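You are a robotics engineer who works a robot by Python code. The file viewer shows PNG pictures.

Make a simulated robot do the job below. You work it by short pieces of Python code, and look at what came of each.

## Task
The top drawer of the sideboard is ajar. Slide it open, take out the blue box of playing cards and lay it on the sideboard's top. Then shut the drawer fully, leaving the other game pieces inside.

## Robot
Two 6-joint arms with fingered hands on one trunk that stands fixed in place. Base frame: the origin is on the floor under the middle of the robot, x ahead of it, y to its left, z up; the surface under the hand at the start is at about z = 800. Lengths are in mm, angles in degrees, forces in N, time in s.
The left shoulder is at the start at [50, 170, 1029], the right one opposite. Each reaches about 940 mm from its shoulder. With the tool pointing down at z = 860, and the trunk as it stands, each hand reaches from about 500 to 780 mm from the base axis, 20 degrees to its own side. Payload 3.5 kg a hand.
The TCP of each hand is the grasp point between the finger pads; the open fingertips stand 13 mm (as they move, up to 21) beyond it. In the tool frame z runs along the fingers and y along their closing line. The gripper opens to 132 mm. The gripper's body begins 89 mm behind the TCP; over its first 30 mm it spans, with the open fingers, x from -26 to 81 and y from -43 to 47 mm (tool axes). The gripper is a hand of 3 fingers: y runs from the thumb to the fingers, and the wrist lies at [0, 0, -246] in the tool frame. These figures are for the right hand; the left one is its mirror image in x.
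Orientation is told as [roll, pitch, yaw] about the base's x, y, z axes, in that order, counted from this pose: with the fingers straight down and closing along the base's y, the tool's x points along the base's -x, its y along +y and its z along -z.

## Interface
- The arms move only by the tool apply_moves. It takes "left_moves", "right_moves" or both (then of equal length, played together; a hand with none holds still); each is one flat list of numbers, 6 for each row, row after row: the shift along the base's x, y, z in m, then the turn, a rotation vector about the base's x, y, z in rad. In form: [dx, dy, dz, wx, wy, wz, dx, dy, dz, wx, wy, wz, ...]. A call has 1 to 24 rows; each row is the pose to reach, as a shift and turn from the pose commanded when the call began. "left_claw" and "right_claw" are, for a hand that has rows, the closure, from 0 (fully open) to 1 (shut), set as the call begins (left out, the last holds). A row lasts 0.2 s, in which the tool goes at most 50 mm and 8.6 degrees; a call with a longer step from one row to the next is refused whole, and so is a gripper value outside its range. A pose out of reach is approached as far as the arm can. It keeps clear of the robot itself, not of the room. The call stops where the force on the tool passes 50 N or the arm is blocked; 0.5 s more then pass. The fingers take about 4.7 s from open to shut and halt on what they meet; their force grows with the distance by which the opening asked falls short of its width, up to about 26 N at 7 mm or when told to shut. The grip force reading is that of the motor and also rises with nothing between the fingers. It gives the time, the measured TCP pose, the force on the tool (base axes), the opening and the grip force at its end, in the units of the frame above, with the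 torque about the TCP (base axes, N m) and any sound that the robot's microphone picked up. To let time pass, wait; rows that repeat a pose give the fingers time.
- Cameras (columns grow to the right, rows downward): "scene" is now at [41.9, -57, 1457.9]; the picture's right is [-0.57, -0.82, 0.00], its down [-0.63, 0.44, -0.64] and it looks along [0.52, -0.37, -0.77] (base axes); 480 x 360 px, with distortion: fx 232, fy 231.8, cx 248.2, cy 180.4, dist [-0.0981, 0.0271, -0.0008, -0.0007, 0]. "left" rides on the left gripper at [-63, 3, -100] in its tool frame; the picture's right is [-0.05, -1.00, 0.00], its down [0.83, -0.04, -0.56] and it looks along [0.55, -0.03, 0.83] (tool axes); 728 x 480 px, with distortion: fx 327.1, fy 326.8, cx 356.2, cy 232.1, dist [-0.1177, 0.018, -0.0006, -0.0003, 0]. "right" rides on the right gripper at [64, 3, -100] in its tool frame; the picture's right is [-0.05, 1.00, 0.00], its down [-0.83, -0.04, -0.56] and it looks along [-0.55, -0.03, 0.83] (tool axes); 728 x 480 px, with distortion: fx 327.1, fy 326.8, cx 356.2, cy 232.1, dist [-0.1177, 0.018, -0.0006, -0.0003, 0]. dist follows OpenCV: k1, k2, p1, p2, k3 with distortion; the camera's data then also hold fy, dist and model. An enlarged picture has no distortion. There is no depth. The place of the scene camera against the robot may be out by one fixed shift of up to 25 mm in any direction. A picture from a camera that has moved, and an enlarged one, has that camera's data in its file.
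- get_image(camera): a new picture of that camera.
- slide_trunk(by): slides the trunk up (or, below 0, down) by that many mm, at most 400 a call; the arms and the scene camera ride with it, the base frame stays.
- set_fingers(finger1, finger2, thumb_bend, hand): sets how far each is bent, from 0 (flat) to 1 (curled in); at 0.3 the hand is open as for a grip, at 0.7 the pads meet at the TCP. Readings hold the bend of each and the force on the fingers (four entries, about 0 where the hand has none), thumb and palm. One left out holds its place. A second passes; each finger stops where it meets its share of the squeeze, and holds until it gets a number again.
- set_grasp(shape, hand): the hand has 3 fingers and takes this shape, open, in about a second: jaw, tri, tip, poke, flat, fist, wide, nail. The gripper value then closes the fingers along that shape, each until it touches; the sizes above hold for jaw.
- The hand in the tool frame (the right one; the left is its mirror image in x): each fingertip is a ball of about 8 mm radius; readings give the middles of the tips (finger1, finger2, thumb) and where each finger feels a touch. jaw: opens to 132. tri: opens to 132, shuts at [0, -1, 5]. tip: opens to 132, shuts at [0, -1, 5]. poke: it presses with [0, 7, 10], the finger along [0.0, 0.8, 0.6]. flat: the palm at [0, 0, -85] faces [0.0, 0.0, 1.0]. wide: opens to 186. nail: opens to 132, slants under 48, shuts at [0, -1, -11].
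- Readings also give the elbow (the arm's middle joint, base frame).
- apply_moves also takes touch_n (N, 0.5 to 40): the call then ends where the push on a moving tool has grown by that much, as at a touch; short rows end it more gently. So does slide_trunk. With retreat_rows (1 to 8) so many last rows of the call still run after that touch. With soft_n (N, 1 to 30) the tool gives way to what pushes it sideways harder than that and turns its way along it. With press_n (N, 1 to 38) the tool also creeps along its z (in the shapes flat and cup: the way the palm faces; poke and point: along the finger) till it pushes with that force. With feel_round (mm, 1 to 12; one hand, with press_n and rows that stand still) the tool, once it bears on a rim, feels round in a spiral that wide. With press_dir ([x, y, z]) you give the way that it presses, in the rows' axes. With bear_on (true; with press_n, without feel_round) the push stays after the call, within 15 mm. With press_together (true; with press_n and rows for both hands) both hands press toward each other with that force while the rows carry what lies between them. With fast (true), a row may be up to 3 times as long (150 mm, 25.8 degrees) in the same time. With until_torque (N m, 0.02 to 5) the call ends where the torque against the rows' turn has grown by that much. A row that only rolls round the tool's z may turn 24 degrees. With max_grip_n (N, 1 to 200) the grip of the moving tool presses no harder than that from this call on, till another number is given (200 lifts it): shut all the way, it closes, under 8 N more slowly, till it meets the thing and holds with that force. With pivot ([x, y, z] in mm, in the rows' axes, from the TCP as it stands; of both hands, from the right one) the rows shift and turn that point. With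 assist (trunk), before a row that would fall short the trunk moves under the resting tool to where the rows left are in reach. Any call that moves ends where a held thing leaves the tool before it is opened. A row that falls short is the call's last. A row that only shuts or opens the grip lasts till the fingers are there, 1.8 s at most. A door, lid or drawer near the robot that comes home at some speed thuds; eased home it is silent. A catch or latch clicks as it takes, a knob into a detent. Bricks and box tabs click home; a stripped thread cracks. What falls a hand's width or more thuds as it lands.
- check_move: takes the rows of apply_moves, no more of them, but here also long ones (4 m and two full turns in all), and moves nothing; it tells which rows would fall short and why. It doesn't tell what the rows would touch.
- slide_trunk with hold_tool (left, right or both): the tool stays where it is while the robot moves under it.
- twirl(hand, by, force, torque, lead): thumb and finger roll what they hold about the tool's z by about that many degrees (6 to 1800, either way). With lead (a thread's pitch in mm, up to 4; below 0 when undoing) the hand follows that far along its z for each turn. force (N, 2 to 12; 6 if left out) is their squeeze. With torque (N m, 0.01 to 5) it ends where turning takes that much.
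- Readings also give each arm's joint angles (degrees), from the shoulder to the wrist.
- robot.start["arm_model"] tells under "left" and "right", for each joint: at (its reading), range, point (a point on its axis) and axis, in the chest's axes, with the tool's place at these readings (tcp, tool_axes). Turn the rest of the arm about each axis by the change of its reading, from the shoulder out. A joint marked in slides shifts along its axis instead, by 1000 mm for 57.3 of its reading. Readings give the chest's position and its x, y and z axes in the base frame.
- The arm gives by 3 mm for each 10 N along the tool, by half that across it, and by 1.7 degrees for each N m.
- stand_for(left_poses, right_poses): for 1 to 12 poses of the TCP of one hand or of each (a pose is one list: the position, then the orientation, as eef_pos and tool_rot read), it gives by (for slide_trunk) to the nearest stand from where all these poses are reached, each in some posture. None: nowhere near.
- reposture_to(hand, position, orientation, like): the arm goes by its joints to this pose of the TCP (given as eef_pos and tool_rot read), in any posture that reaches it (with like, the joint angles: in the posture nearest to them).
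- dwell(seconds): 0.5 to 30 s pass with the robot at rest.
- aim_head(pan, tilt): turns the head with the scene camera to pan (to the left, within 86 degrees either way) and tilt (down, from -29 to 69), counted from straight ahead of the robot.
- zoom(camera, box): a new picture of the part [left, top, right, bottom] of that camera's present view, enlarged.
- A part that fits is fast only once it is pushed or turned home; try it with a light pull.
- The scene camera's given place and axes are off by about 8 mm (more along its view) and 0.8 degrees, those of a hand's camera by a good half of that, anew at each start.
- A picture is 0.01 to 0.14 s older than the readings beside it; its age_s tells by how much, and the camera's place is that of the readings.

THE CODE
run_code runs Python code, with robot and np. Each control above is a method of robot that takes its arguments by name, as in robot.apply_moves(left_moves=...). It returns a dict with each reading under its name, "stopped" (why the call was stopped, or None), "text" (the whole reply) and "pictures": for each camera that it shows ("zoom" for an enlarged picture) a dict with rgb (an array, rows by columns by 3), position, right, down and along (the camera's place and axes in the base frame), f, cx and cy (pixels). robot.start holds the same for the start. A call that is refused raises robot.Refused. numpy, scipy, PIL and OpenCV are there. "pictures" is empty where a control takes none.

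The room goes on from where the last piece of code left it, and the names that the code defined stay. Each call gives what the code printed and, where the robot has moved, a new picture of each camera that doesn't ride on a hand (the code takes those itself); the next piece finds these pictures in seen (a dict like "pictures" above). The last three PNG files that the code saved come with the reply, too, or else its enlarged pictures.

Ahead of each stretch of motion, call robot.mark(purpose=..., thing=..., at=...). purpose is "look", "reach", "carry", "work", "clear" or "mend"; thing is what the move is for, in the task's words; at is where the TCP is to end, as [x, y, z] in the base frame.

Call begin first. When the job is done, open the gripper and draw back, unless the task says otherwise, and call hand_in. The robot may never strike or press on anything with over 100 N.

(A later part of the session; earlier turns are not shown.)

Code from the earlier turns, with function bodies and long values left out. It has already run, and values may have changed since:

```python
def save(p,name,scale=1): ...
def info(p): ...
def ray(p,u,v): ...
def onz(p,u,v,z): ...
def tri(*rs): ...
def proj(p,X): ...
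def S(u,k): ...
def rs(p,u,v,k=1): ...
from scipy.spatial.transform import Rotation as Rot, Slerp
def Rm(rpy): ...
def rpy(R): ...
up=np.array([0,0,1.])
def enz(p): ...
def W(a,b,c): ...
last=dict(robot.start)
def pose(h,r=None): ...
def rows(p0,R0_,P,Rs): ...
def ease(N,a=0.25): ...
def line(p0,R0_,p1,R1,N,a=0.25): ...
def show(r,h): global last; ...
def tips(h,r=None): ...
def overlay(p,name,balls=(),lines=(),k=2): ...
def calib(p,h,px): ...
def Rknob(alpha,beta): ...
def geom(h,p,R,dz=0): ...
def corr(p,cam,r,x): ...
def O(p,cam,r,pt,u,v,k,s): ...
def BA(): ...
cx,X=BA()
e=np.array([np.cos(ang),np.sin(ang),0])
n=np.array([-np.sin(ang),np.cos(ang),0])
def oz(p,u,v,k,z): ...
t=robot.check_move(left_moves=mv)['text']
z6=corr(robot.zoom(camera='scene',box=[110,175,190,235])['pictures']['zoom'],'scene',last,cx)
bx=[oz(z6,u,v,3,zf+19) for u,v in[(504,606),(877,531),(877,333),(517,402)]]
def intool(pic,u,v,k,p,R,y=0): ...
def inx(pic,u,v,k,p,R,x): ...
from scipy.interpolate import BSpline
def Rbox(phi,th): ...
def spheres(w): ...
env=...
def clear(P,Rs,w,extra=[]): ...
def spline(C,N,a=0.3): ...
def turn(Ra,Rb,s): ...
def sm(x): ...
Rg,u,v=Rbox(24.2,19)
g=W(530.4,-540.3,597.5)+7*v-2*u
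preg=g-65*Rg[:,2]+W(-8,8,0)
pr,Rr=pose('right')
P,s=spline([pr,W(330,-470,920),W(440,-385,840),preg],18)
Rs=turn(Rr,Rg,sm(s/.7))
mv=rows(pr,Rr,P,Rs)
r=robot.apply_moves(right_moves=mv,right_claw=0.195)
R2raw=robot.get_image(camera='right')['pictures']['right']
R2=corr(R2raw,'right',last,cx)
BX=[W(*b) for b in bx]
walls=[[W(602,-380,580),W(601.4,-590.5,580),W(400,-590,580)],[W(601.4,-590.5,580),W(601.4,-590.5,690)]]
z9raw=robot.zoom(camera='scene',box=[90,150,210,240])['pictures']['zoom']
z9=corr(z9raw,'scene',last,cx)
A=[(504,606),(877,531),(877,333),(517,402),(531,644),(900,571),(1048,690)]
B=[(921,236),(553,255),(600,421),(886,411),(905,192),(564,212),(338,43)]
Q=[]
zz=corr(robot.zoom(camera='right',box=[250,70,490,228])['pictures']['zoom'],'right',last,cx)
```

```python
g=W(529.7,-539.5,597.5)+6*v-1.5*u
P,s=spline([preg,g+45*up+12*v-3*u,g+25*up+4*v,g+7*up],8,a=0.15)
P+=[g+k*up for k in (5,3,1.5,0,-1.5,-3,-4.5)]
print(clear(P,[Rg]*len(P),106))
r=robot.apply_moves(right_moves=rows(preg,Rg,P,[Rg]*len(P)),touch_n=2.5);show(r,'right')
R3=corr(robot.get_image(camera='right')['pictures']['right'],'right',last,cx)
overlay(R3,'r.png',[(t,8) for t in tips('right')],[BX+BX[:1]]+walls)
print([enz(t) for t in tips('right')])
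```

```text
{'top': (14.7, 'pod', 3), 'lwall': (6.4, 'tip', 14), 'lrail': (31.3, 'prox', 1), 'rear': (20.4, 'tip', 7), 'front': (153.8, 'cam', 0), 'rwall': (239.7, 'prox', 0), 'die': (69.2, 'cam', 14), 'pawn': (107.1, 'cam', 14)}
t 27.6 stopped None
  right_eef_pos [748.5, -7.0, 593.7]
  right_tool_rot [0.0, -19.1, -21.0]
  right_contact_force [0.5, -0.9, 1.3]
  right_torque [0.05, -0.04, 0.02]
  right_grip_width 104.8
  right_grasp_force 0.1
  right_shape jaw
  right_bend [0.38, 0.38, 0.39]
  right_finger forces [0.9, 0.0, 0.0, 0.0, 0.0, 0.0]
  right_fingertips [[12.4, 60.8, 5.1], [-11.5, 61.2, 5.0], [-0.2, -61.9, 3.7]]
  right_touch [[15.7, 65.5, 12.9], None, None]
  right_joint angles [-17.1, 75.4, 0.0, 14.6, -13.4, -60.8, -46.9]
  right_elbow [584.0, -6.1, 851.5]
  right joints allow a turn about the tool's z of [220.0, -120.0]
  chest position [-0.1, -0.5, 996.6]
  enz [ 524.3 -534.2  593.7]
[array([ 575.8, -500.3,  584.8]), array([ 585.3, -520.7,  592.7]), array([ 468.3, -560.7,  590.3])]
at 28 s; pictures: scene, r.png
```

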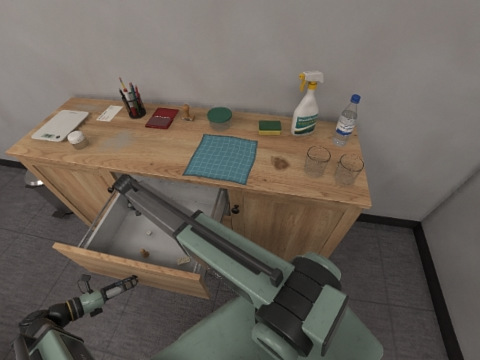

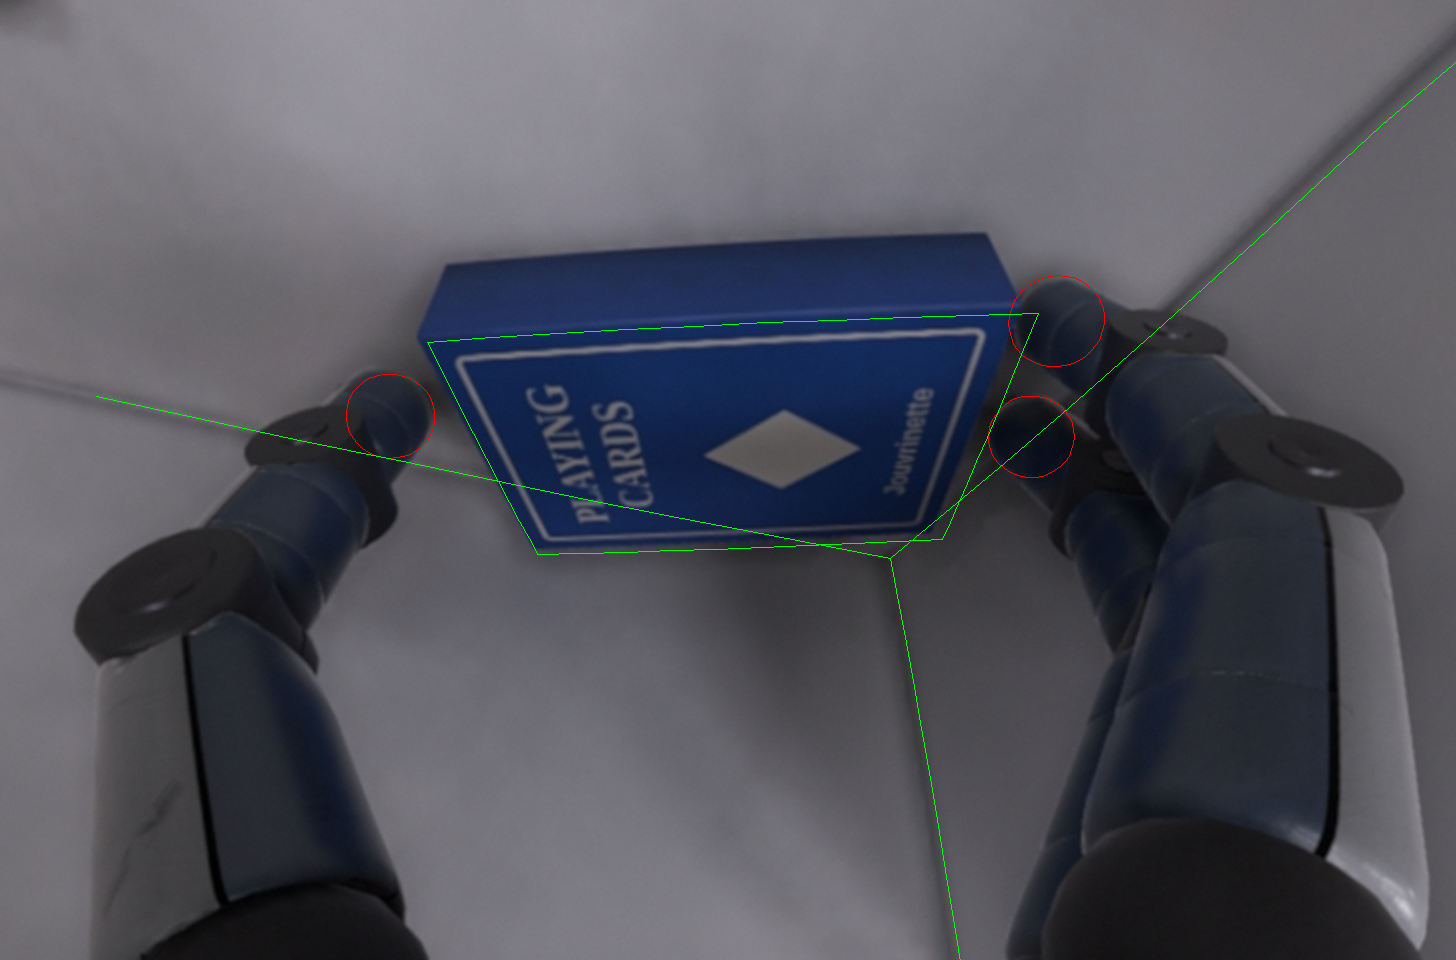

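```python
r=robot.apply_moves(right_moves=[0,0,0.0007,0,0,0]*5,right_claw=1.0,max_grip_n=12);show(r,'right')
R4=corr(robot.get_image(camera='right')['pictures']['right'],'right',last,cx);save(R4,'r.png',2)
```

```text
t 29.8 stopped None
  right_eef_pos [748.6, -6.6, 594.2]
  right_tool_rot [0.0, -19.1, -21.0]
  right_contact_force [0.1, -0.1, 0.7]
  right_mean force [-0.02, 0.39, -0.02]
  right_torque [0.01, -0.01, 0.04]
  right_grip_width 85.3
  right_grasp_force 11.9
  right_shape jaw
  right_bend [0.44, 0.44, 0.44]
  right_finger forces [6.4, 5.4, 0.0, 0.0, 11.4, 0.0]
  right_fingertips [[12.2, 50.0, 5.2], [-11.8, 50.0, 4.5], [0.2, -53.8, 4.3]]
  right_touch [[11.9, 44.2, 5.2], [-11.7, 45.1, 5.2], [-0.1, -47.3, 3.2]]
  right_joint angles [-17.2, 75.4, 0.0, 14.6, -13.3, -60.9, -46.9]
  right_elbow [579.5, -4.9, 854.4]
  right joints allow a turn about the tool's z of [220.0, -120.0]
  chest position [-0.0, -0.4, 996.6]
  enz [ 524.7 -534.   594.2]
at 30 s; pictures: scene, r.png
```

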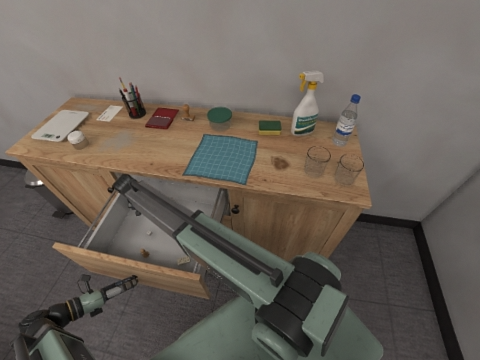

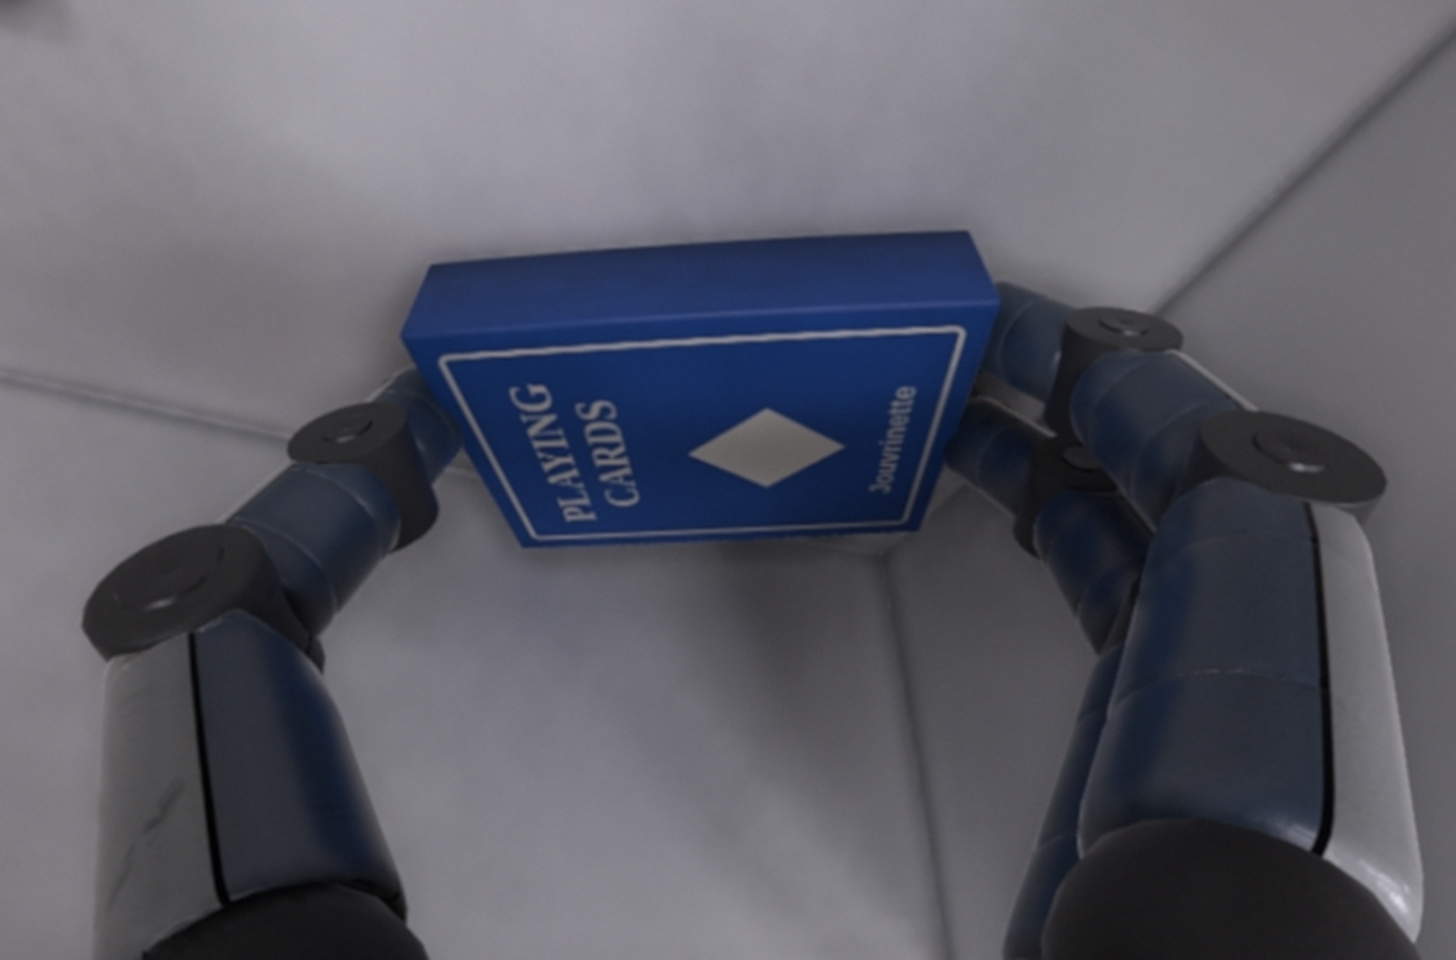

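```python
sc=corr(seen['scene'],'scene',last,cx)
print('cloth',[oz(sc,a,b,1,800) for a,b in[(183,175),(203,135)]],'stain',oz(sc,131,140,1,800),'ink pad',oz(sc,168,129,1,800))
pg,Rgm=pose('right')
extra=[(tuple(Rg.T@(b-2*u+dz*up-pg)),1,'box') for b in BX for dz in(-3.5,-22.5)]
place=W(460,-655,818)
C=[pg,pg+W(-6,12,45),W(490,-452,690),W(470,-425,860),W(464,-530,895),place+W(0,10,70),place+11*up]
P,s=spline(C,24,a=0.25)
print([enz(p).round(0).tolist() for p in P])
cl=clear(P,[Rg]*24,87,extra);print(cl, clear(spline(C,200)[0][:150],[Rg]*150,87,extra)['top'])
mv=rows(pg,Rg,P,[Rg]*24)
t=robot.check_move(right_moves=mv+rows(pg,Rg,[place],[Rg]))['text'];print(t)
if t.startswith('every') and clear(spline(C,200)[0][:150],[Rg]*150,87,extra)['top'][0]>14:
    robot.mark(purpose='carry',thing='blue box of playing cards',at=[float(x) for x in place])
    r=robot.apply_moves(right_moves=mv);show(r,'right')
    R5=corr(robot.get_image(camera='right')['pictures']['right'],'right',last,cx);save(R5,'r.png',2)
```

```text
cloth [array([ 321.9, -557. ,  800. ]), array([ 317.1, -786.8,  800. ])] stain [ 615.8 -706.9  800. ] ink pad [ 484.4 -802.   800. ]
[[524.0, -533.0, 597.0], [523.0, -531.0, 603.0], [521.0, -527.0, 615.0], [518.0, -519.0, 629.0], [512.0, -506.0, 647.0], [505.0, -491.0, 668.0], [498.0, -474.0, 691.0], [491.0, -460.0, 716.0], [486.0, -450.0, 743.0], [481.0, -443.0, 771.0], [477.0, -441.0, 800.0], [473.0, -444.0, 829.0], [470.0, -457.0, 855.0], [467.0, -480.0, 873.0], [466.0, -508.0, 883.0], [464.0, -537.0, 887.0], [463.0, -567.0, 889.0], [462.0, -596.0, 886.0], [461.0, -621.0, 878.0], [460.0, -639.0, 864.0], [460.0, -648.0, 850.0], [460.0, -653.0, 839.0], [460.0, -655.0, 831.0], [460.0, -655.0, 829.0]]
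{'top': (10.3, 'box', 23), 'lwall': (16.2, 'dist', 0), 'lrail': (33.5, 'prox', 4), 'rear': (0.9, 'box', 0), 'front': (109.4, 'cam', 8), 'rwall': (223.6, 'prox', 7), 'die': (72.0, 'cam', 0), 'pawn': (106.9, 'cam', 0)} (22.7, 'pod', 33)
Traceback (most recent call last):
  File "code22", line 11, in <module>
    t=robot.check_move(right_moves=mv+rows(pg,Rg,[place],[Rg]))['text'];print(t)
      ~~~~~~~~~~~~~~~~^^^^^^^^^^^^^^^^^^^^^^^^^^^^^^^^^^^^^^^^^
Refused: moves must be a list of 6 to 144 entries
at 30 s; pictures: none, as the robot has not moved
```

```python
t=robot.check_move(right_moves=mv[:-6]+rows(pg,Rg,[place],[Rg]))['text'];print(t)
if t.startswith('every'):
    robot.mark(purpose='carry',thing='blue box of playing cards',at=[float(x) for x in place])
    r=robot.apply_moves(right_moves=mv);show(r,'right')
    R5=corr(robot.get_image(camera='right')['pictures']['right'],'right',last,cx);save(R5,'r.png',2)
```

```text
every row is in reach
right fingertips at the last pose, as now bent (base frame): [[798.0, -87.0, 809.0], [820.0, -95.0, 817.0], [772.0, -188.0, 814.0]]
t 35.2 stopped None
  right_eef_pos [791.1, -138.1, 829.0]
  right_tool_rot [0.0, -19.2, -20.9]
  right_contact_force [0.1, -0.3, -0.9]
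  right_torque [-0.01, 0.03, -0.03]
  right_grip_width 84.9
  right_grasp_force 11.8
  right_shape jaw
  right_bend [0.45, 0.44, 0.44]
  right_finger forces [6.0, 5.4, 0.0, 0.1, 11.5, 0.1]
  right_fingertips [[12.2, 50.0, 5.2], [-11.8, 50.0, 4.5], [0.2, -53.8, 4.3]]
  right_touch [[10.9, 44.1, 4.7], [-11.8, 45.6, 5.1], [0.1, -47.7, 3.5]]
  right_joint angles [-5.2, 95.6, 0.0, 14.4, -8.5, -78.5, -63.4]
  right_elbow [615.7, -116.1, 1053.8]
  right joints allow a turn about the tool's z of [230.0, -100.0]
  chest position [0.1, -0.6, 996.6]
  enz [ 461.7 -657.   829. ]
at 35 s; pictures: scene, r.png
```

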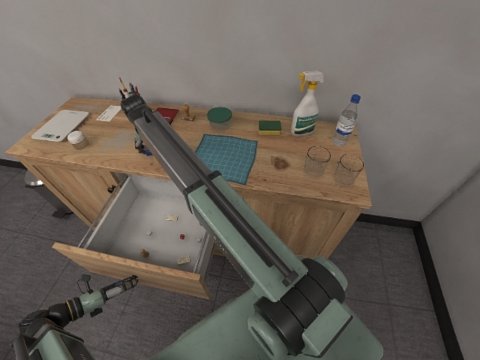

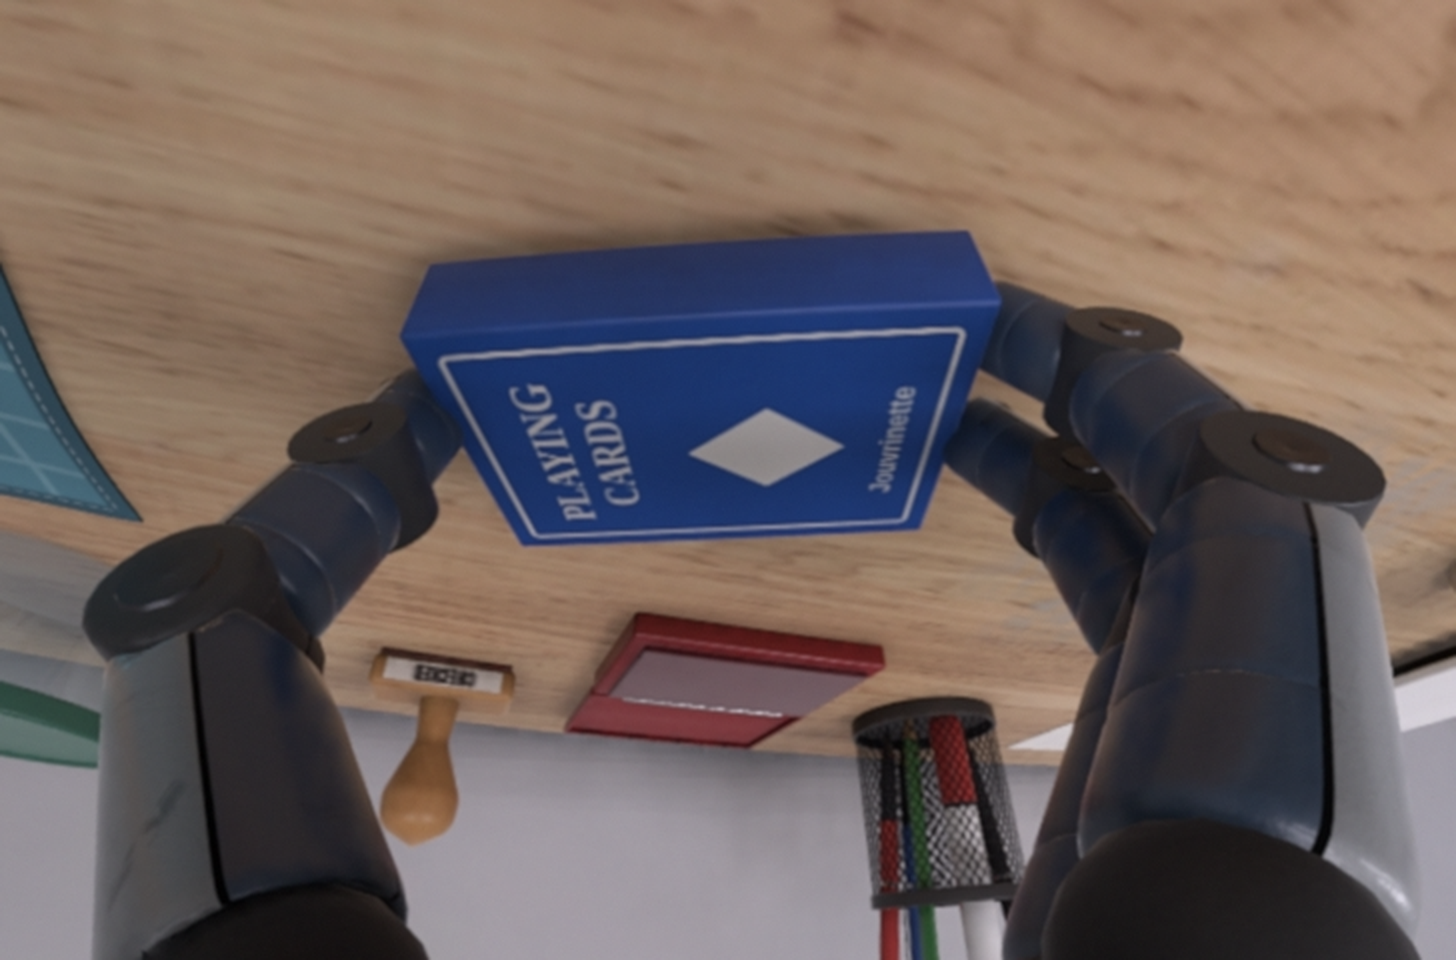

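```python
mv=[]
for k in (3,6,8,9.5,11,12.5,14,15.5,17,18.5): mv+=[0,0,-k/1000,0,0,0]
r=robot.apply_moves(right_moves=mv,touch_n=2.5);show(r,'right')
R6=corr(robot.get_image(camera='right')['pictures']['right'],'right',last,cx);save(R6,'r.png',1)
```

```text
t 37.2 stopped stopped in row 7 (right hand): the force on the tool changed by as much as was asked; the commanded pose now lies on the row's line, as far along as the tool got
  right_eef_pos [789.7, -137.9, 817.5]
  right_tool_rot [0.0, -19.1, -21.0]
  right_contact_force [1.0, 0.3, 0.8]
  right_torque [0.01, 0.01, -0.01]
  right_grip_width 84.8
  right_grasp_force 12.2
  right_shape jaw
  right_bend [0.45, 0.44, 0.44]
  right_finger forces [6.9, 5.4, 0.0, 0.0, 11.7, 0.0]
  right_fingertips [[12.2, 50.0, 5.2], [-11.8, 50.0, 4.5], [0.2, -53.8, 4.3]]
  right_touch [[12.5, 45.4, 5.5], [-11.8, 45.4, 4.0], [-0.2, -48.1, 3.2]]
  right_joint angles [-5.3, 94.7, 0.0, 14.3, -8.5, -77.6, -63.2]
  right_elbow [614.0, -118.1, 1045.6]
  right joints allow a turn about the tool's z of [230.0, -110.0]
  chest position [-0.1, -0.5, 996.5]
  enz [ 460.9 -655.9  817.5]
at 37 s; pictures: scene, r.png
```

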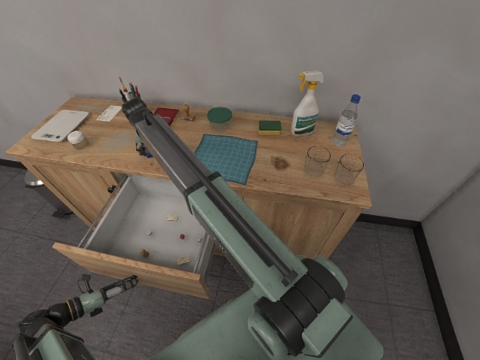

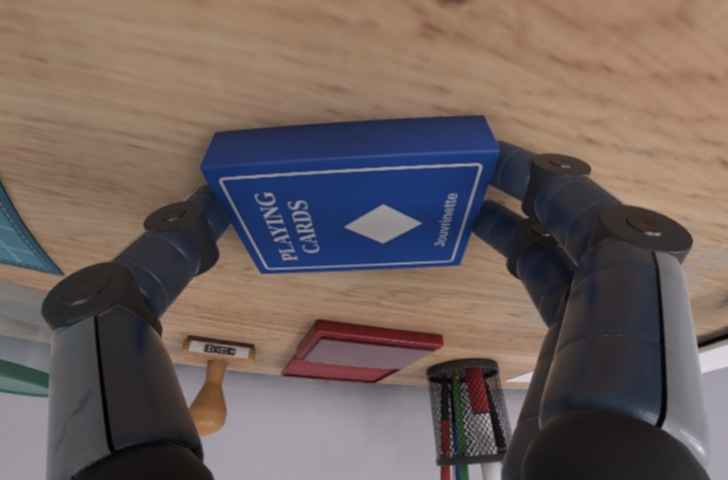

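```python
pp,_=pose('right')
home=W(215,-620,940)
P,s=spline([pp+1*up,pp+W(-5,10,90),W(380,-625,935),home],12)
P=[pp+0.5*up]*2+[pp+1*up]*2+P
mv=rows(pp,Rg,P,[Rg]*len(P))
t=robot.check_move(right_moves=mv)['text'];print(t)
if t.startswith('every'):
    robot.mark(purpose='clear',thing='blue box of playing cards',at=[float(x) for x in home])
    r=robot.apply_moves(right_moves=mv,right_claw=0.0);show(r,'right');show(r,'left')
z5=corr(robot.zoom(camera='scene',box=[40,120,280,300])['pictures']['zoom'],'scene',last,cx);save(z5,'z.png',3)
```

```text
every row is in reach
right fingertips at the last pose, as now bent (base frame): [[599.0, -236.0, 933.0], [620.0, -244.0, 941.0], [572.0, -337.0, 938.0]]
t 41.7 stopped None
  right_eef_pos [589.7, -286.6, 940.2]
  right_tool_rot [0.0, -19.1, -21.0]
  right_contact_force [0.1, 0.8, -0.3]
  right_torque [0.0, 0.02, -0.01]
  right_grip_width 131.1
  right_grasp_force 0.0
  right_shape jaw
  right_bend [0.3, 0.3, 0.3]
  right_finger forces [0.0, 0.0, 0.1, 0.0, 0.0, 0.0]
  right_fingertips [[11.5, 74.4, 5.8], [-11.6, 74.0, 5.1], [0.3, -75.2, 3.6]]
  right_joint angles [10.6, 110.5, 0.0, 4.8, -3.3, -91.7, -80.3]
  right_elbow [420.6, -237.0, 1141.0]
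  right joints allow a turn about the tool's z of [250.0, -90.0]
  chest position [-0.2, -0.6, 996.6]
  enz [ 214.3 -619.6  940.2]
t 41.7 stopped None
  left_eef_pos [418.0, 144.4, 664.7]
  left_tool_rot [-57.2, -28.8, -9.2]
  left_contact_force [0.4, -1.5, 0.4]
  left_torque [-0.01, -0.05, -0.14]
  left_grip_width 25.4
  left_grasp_force 25.9
  left_shape jaw
  left_bend [0.64, 0.61, 0.63]
  left_finger forces [11.7, 14.4, 0.1, 0.0, 24.1, 0.0]
  left_fingertips [[-12.0, 18.3, 5.1], [11.8, 23.2, 5.1], [-0.2, -18.7, 2.7]]
  left_touch [[-8.1, 20.2, 0.1], [9.6, 18.5, 2.9], [-0.9, -12.9, 1.7]]
  left_joint angles [29.4, 60.8, 0.0, 1.4, 55.1, -93.0, 21.3]
  left_elbow [312.6, 317.0, 831.3]
  chest position [-0.2, -0.6, 996.6]
  enz [ 397.7 -193.5  664.7]
at 42 s; pictures: scene, z.png
```

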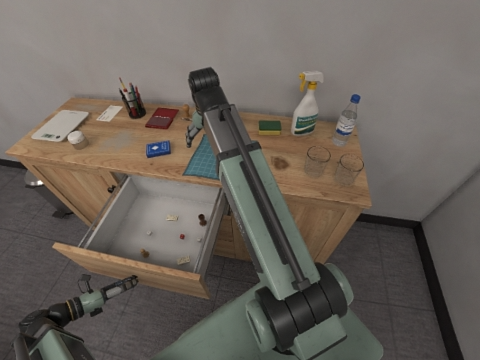

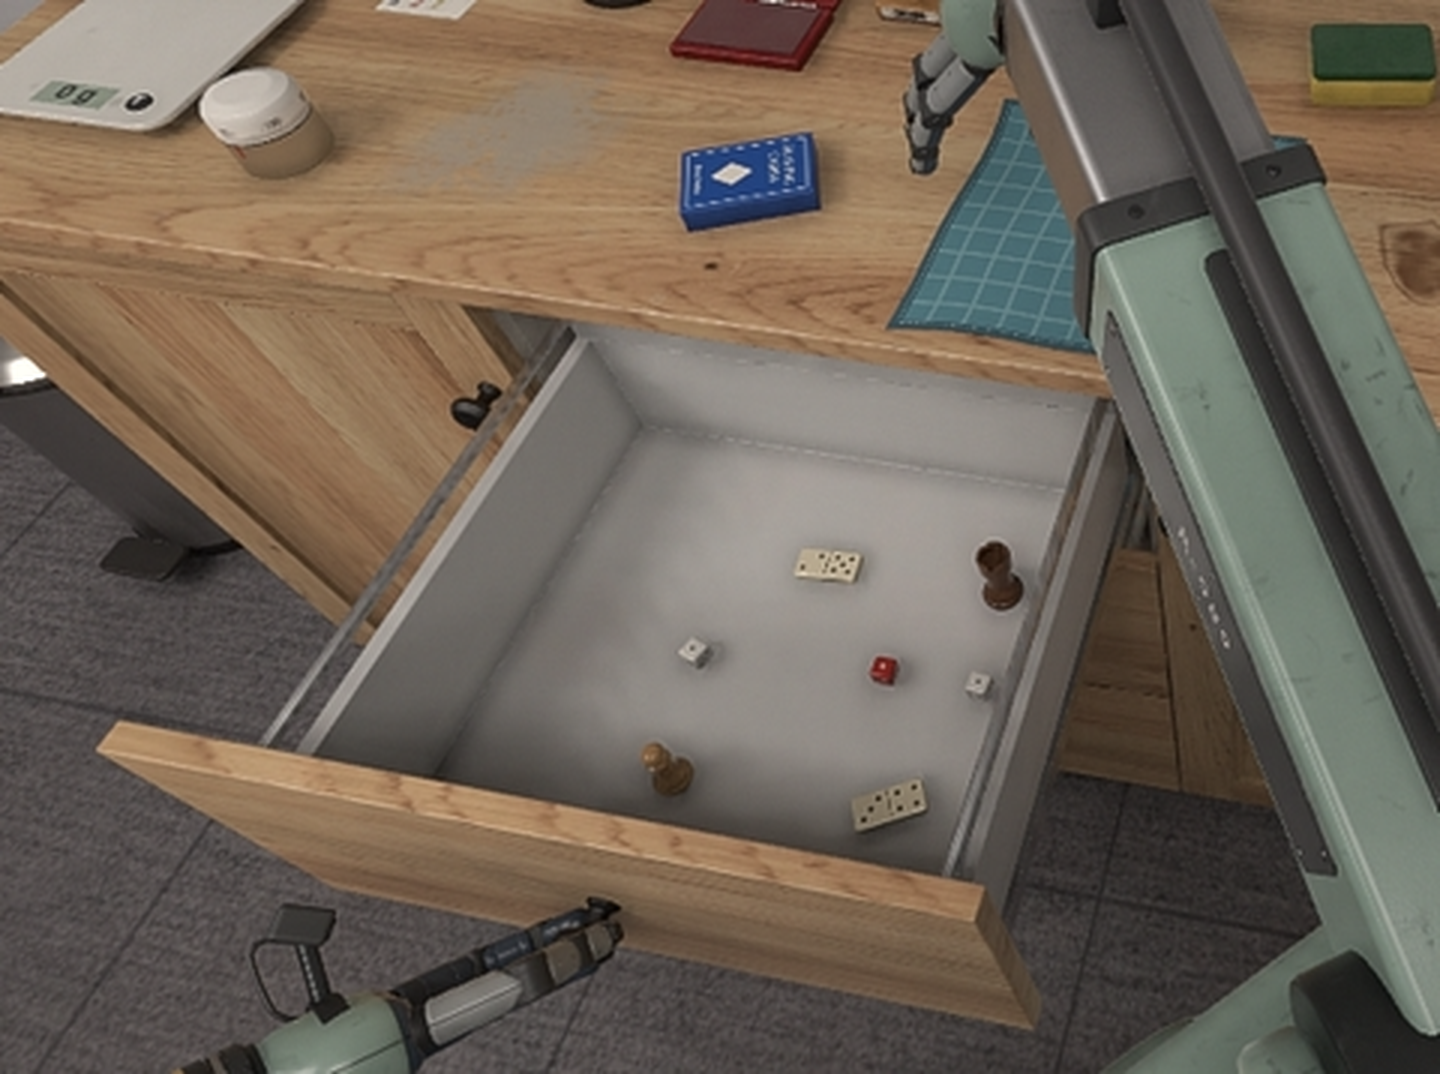

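```python
p0,R0_=pose('left')
P,Rs=line(p0,R0_,W(398.5,-508,663),R0_,24,a=0.25)
mv=rows(p0,R0_,P,Rs)
t=robot.check_move(left_moves=mv[:-6]+rows(p0,R0_,[W(398.5,-545,663)],[R0_]))['text'];print(t)
if t.startswith('every'):
    robot.mark(purpose='work',thing='top drawer',at=[float(x) for x in W(398.5,-529,663)])
    r=robot.apply_moves(left_moves=mv,soft_n=8,max_grip_n=200);show(r,'left');print('F',enz(np.array(r['left_contact_force'])))
    print([l for l in r['text'].split('\n') if not l.startswith(('left','right'))])
z5=corr(robot.zoom(camera='scene',box=[90,150,260,277])['pictures']['zoom'],'scene',last,cx);save(z5,'z.png',3)
L3=corr(robot.get_image(camera='left')['pictures']['left'],'left',last,cx);save(L3,'l.png',2)
```

```text
every row is in reach
left fingertips at the last pose, as now bent (base frame): [[687.0, -99.0, 651.0], [668.0, -94.0, 636.0], [658.0, -114.0, 674.0]]
t 46.9 stopped None
  left_eef_pos [635.0, -74.7, 662.2]
  left_tool_rot [-57.5, -28.5, -9.4]
  left_contact_force [-13.6, 4.7, 0.9]
  left_torque [-0.03, 0.01, -0.13]
  left_grip_width 25.9
  left_grasp_force 25.8
  left_shape jaw
  left_bend [0.67, 0.61, 0.63]
  left_finger forces [14.5, 13.4, 0.0, 0.0, 26.8, 0.0]
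  left_fingertips [[-12.0, 15.1, 2.8], [11.8, 23.2, 5.1], [0.6, -17.7, 1.9]]
  left_touch [[-10.3, 15.5, 2.1], [9.2, 19.4, 2.9], [-1.7, -13.2, 2.0]]
  left_joint angles [-3.0, 68.7, 0.0, 10.3, 66.3, -71.3, 42.6]
  left_elbow [516.2, 144.8, 819.3]
  left joints allow a turn about the tool's z of [210.0, -130.0]
  chest position [0.7, -0.4, 997.3]
  enz [ 396.2 -501.8  662.2]
F [-6.3 12.9  0.9]
['time_s: 46.9', 'trunk travel left (down, up): [-483.0, 227.0]', 'chest position: [0.7, -0.4, 997.3]', 'chest axes: [[1.0, 0.0, 0.0007], [0.0, 1.0, -0.0001], [-0.0007, 0.0001, 1.0]]', 'head pan, tilt: [-34.9, 50.3]']
at 47 s; pictures: scene, z.png, l.png
```

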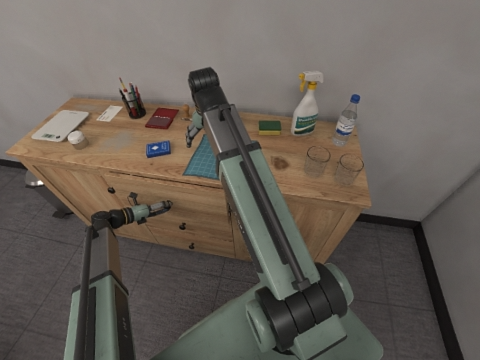

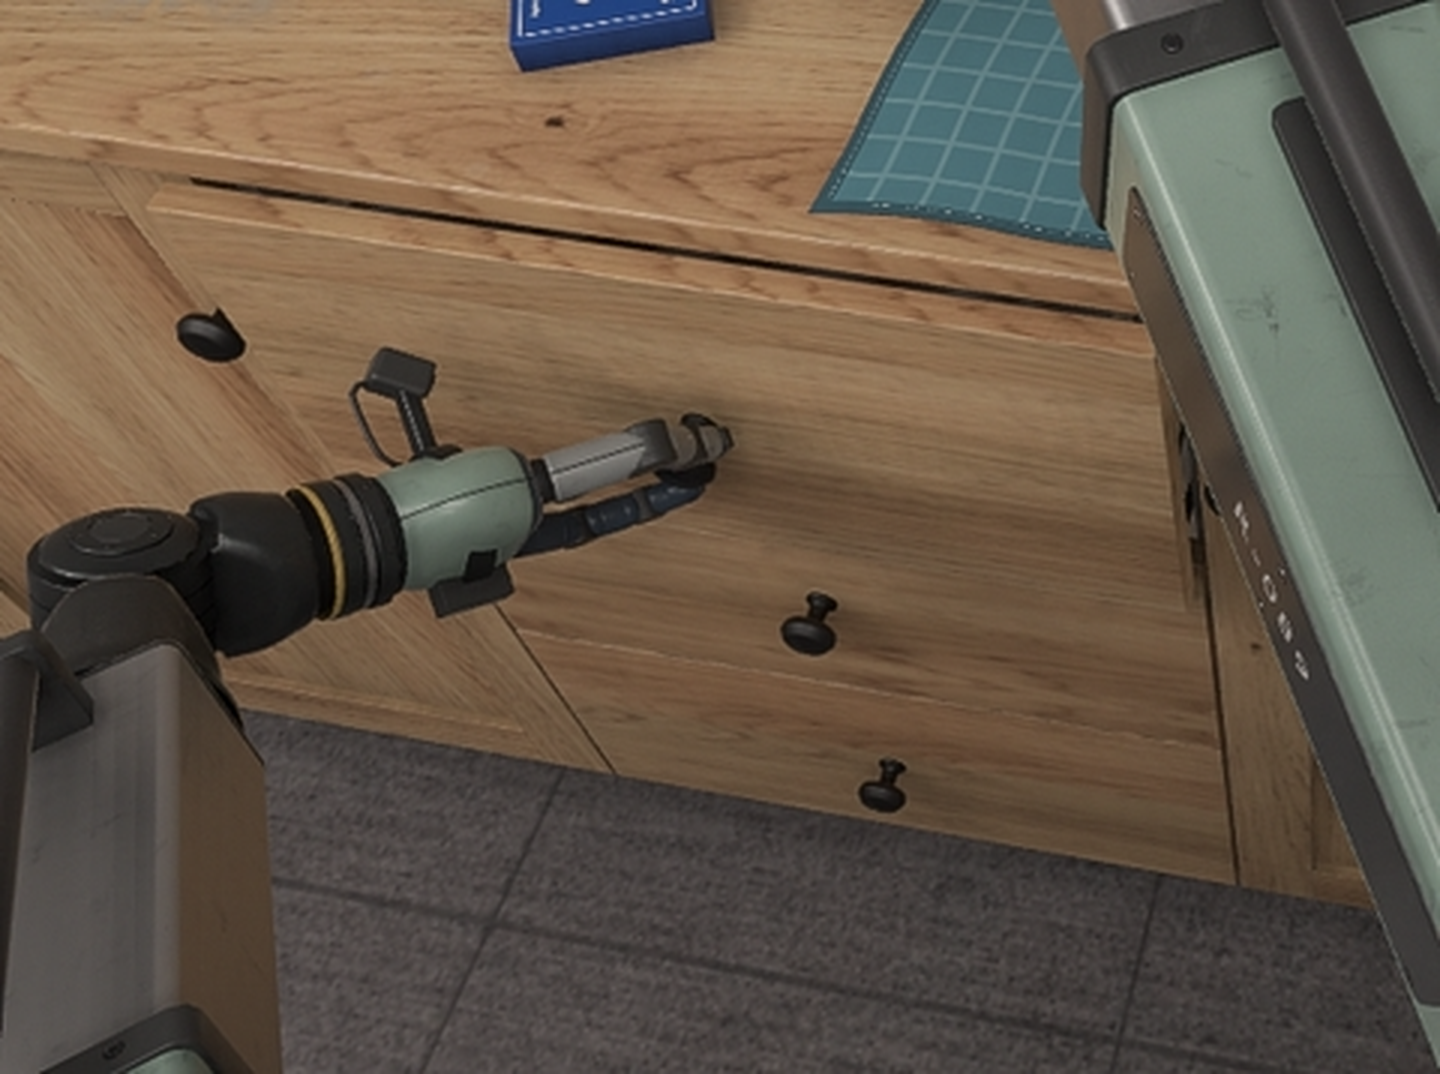

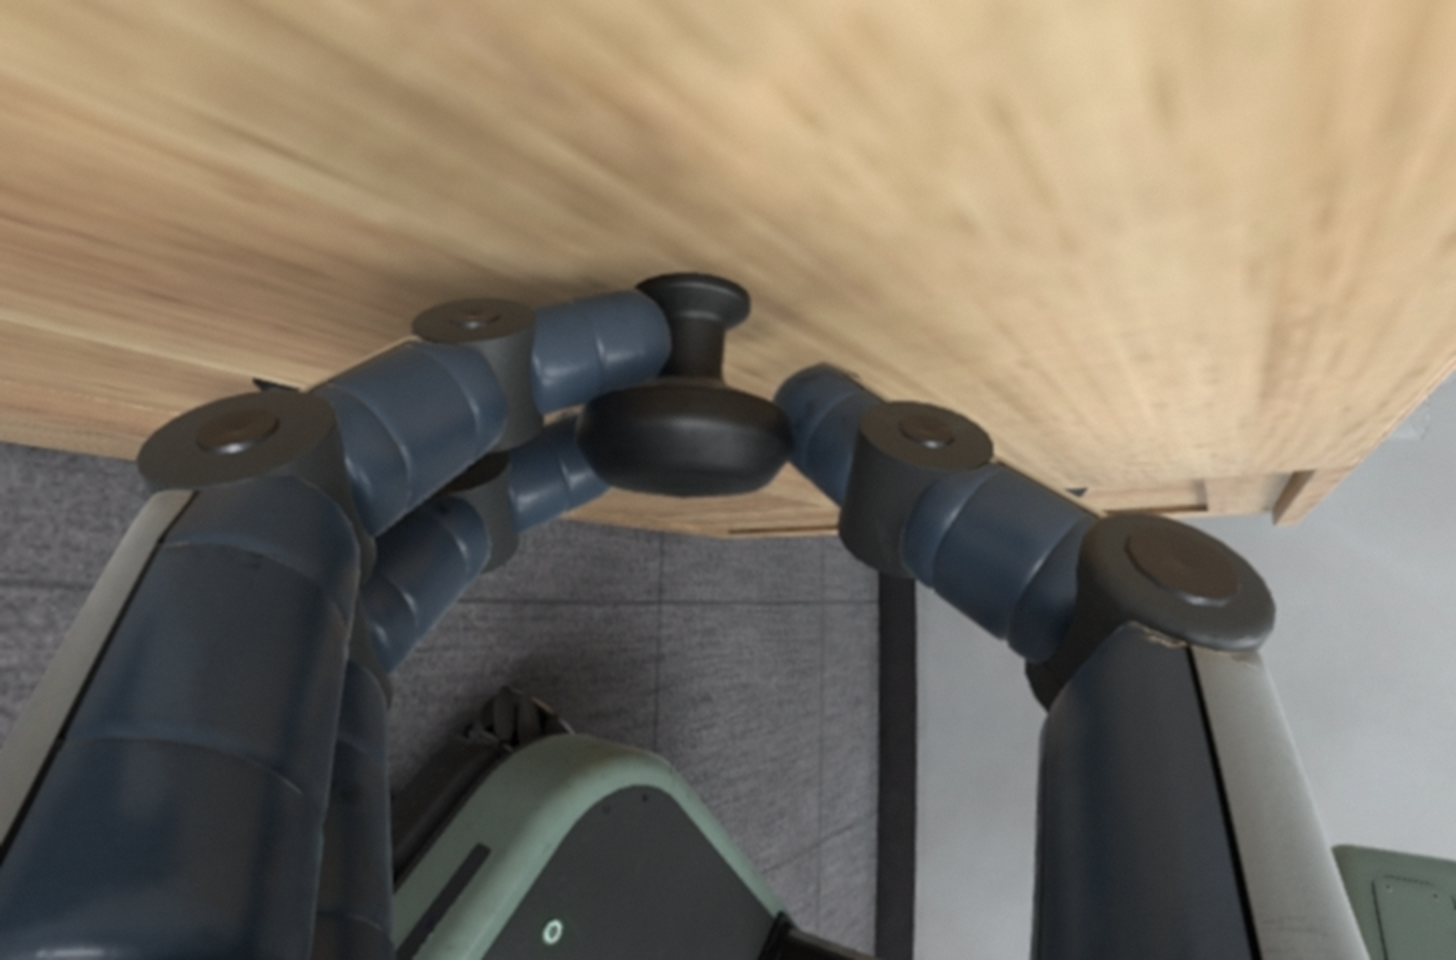

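```python
p0,R0_=pose('left')
ts=[4,8,12,16,20,23,26,28.5,31,33.5,36,38.5,41,43.5,46,48.5]
P=[p0-n*t-e*min(t,20)*0.04 for t in ts]
r=robot.apply_moves(left_moves=rows(p0,R0_,P,[R0_]*len(P)),touch_n=8);show(r,'left');print('F',enz(np.array(r['left_contact_force'])))
print([l for l in r['text'].split('\n') if not l.startswith(('left','right'))])
z5=corr(robot.zoom(camera='scene',box=[90,150,260,277])['pictures']['zoom'],'scene',last,cx);save(z5,'z.png',3)
L3=corr(robot.get_image(camera='left')['pictures']['left'],'left',last,cx);save(L3,'l.png',2)
```

```text
t 49.9 stopped stopped in row 12 (left hand): the force on the tool changed by as much as was asked; the commanded pose now lies on the row's line, as far along as the tool got
  left_eef_pos [657.3, -96.8, 662.9]
  left_tool_rot [-57.6, -28.2, -9.5]
  left_contact_force [-4.3, 1.1, 1.4]
  left_torque [-0.08, -0.05, -0.1]
  left_grip_width 26.4
  left_grasp_force 26.0
  left_shape jaw
  left_bend [0.67, 0.62, 0.63]
  left_finger forces [14.7, 13.5, 0.0, 0.1, 25.3, 0.0]
  left_fingertips [[-12.0, 15.1, 2.8], [12.4, 22.5, 5.1], [0.6, -17.7, 1.9]]
  left_touch [[-9.2, 15.5, 0.7], [8.9, 19.4, 3.4], [-0.7, -13.0, 1.7]]
  left_joint angles [-5.0, 69.5, 0.0, 11.6, 66.4, -70.1, 44.2]
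  left_elbow [534.6, 127.5, 815.6]
  left joints allow a turn about the tool's z of [210.0, -120.0]
  chest position [1.2, -0.1, 997.2]
  enz [ 396.3 -533.2  662.9]
F [-2.3  3.8  1.4]
['time_s: 49.9', 'trunk travel left (down, up): [-483.0, 227.0]', 'chest position: [1.2, -0.1, 997.2]', 'chest axes: [[1.0, -0.0003, 0.0002], [0.0003, 1.0, 0.0001], [-0.0002, -0.0001, 1.0]]', 'head pan, tilt: [-34.9, 50.3]', 'heard: click', "stopped in row 12 (left hand): the force on the tool changed by as much as was asked; the commanded pose now lies on the row's line, as far along as the tool got"]
at 50 s; pictures: scene, z.png, l.png
```

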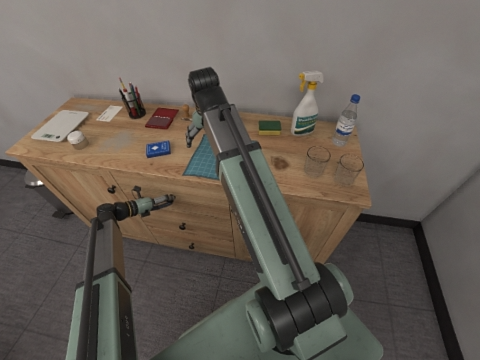

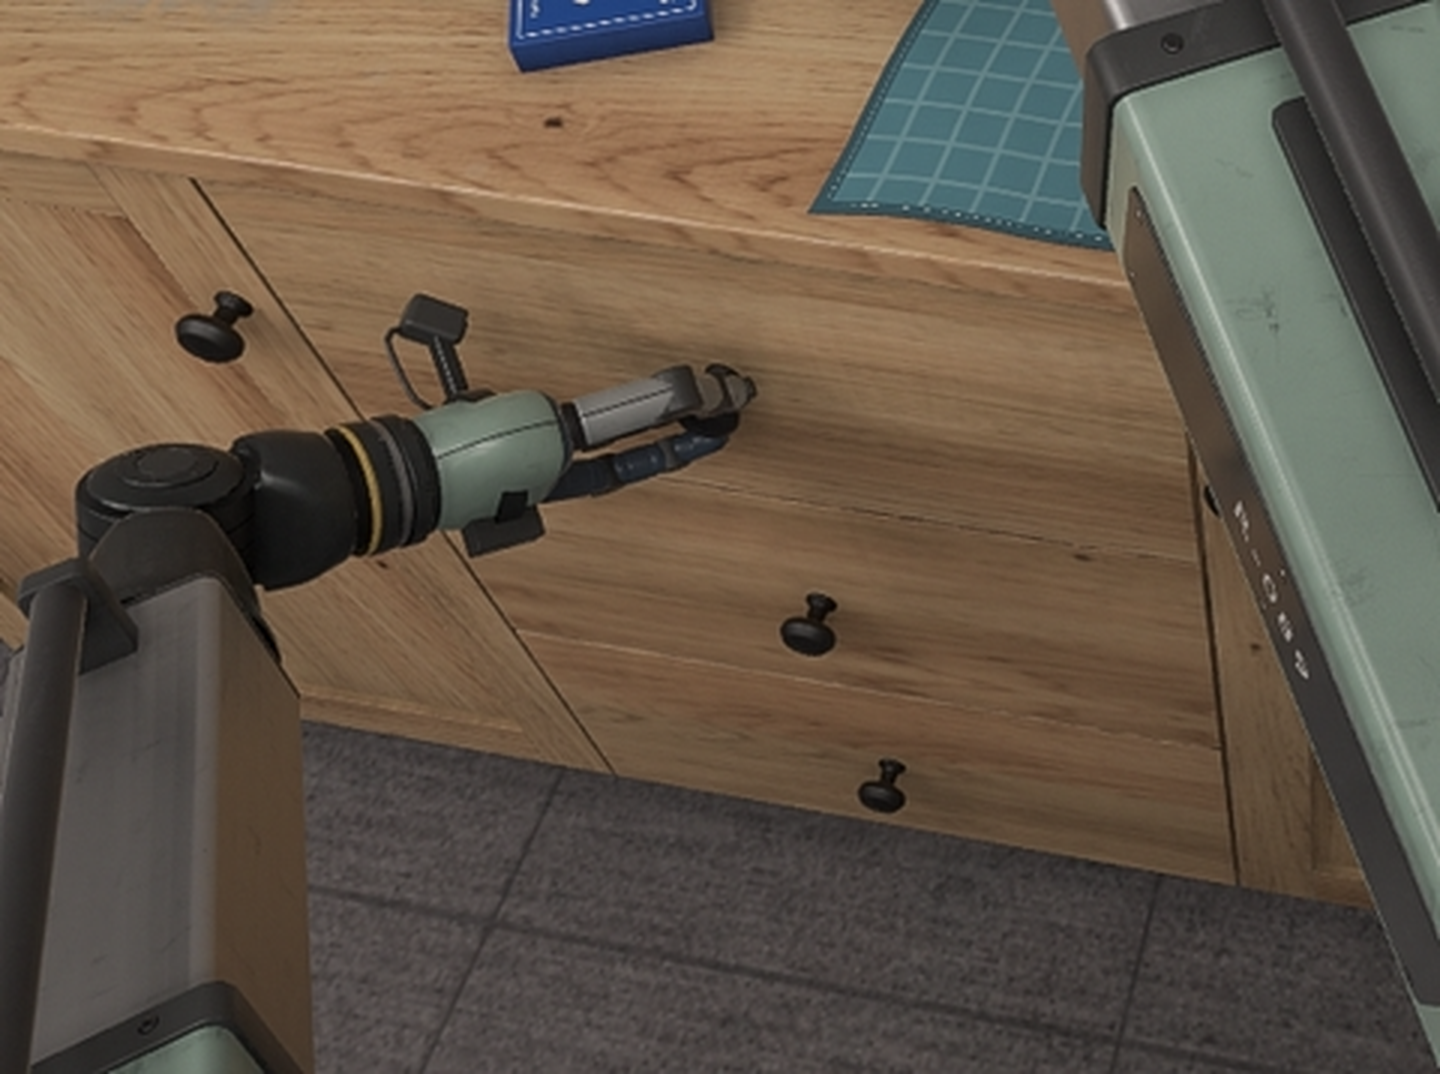

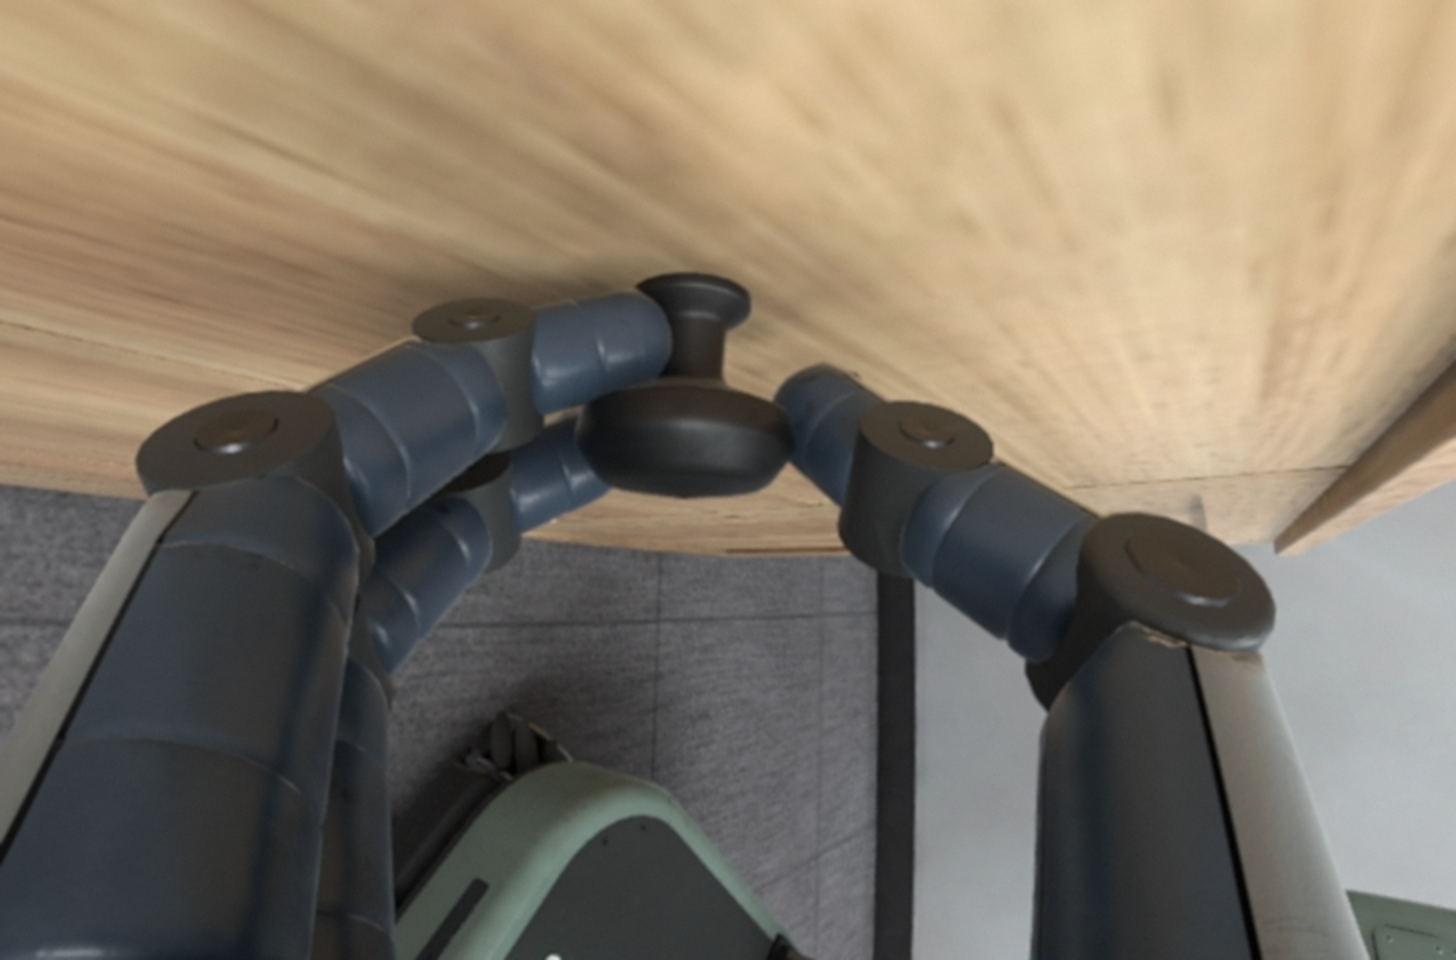

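```python
p0,R0_=pose('left')
end=p0+W(55,160,80)
P=[p0+n*k for k in (0,0,0.5,1,1.5,2,3)]
Q,s=spline([P[-1],p0+W(15,50,14),end],10)
P+=Q
mv=rows(p0,R0_,P,[R0_]*len(P))
t=robot.check_move(left_moves=mv)['text'];print(t)
if t.startswith('every'):
    robot.mark(purpose='clear',thing='knob of the top drawer',at=[float(x) for x in end])
    r=robot.apply_moves(left_moves=mv,left_claw=0.0);show(r,'left')
    print([l for l in r['text'].split('\n') if not l.startswith(('left','right'))])
z5=corr(robot.zoom(camera='scene',box=[80,130,250,257])['pictures']['zoom'],'scene',last,cx);save(z5,'z.png',3)
z6=corr(robot.zoom(camera='scene',box=[105,168,205,243])['pictures']['zoom'],'scene',last,cx);save(z6,'z6.png',3)
L3=corr(robot.get_image(camera='left')['pictures']['left'],'left',last,cx);save(L3,'l.png',2)
```

```text
every row is in reach
left fingertips at the last pose, as now bent (base frame): [[604.0, 58.0, 735.0], [586.0, 63.0, 717.0], [577.0, 45.0, 754.0]]
t 55.4 stopped None
  left_eef_pos [587.1, 56.3, 740.6]
  left_tool_rot [-57.4, -28.4, -8.8]
  left_contact_force [-0.5, 0.0, 0.0]
  left_torque [0.0, -0.03, -0.01]
  left_grip_width 130.7
  left_grasp_force 0.2
  left_shape jaw
  left_bend [0.3, 0.3, 0.31]
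  left_finger forces [0.0, 0.0, 0.0, 0.0, 0.0, 0.1]
  left_fingertips [[-11.6, 74.0, 5.5], [12.2, 74.7, 5.4], [0.4, -75.2, 4.5]]
  left_joint angles [11.3, 74.8, 0.0, 6.5, 61.9, -85.7, 42.4]
  left_elbow [460.2, 251.6, 885.2]
  left joints allow a turn about the tool's z of [210.0, -130.0]
  chest position [1.3, 0.1, 997.2]
  enz [ 455.  -375.3  740.6]
['time_s: 55.4', 'trunk travel left (down, up): [-483.0, 227.0]', 'chest position: [1.3, 0.1, 997.2]', 'chest axes: [[1.0, 0.0, -0.0001], [0.0, 1.0, 0.0], [0.0001, 0.0, 1.0]]', 'head pan, tilt: [-34.9, 50.3]']
at 55 s; pictures: scene, z.png, z6.png, l.png
```

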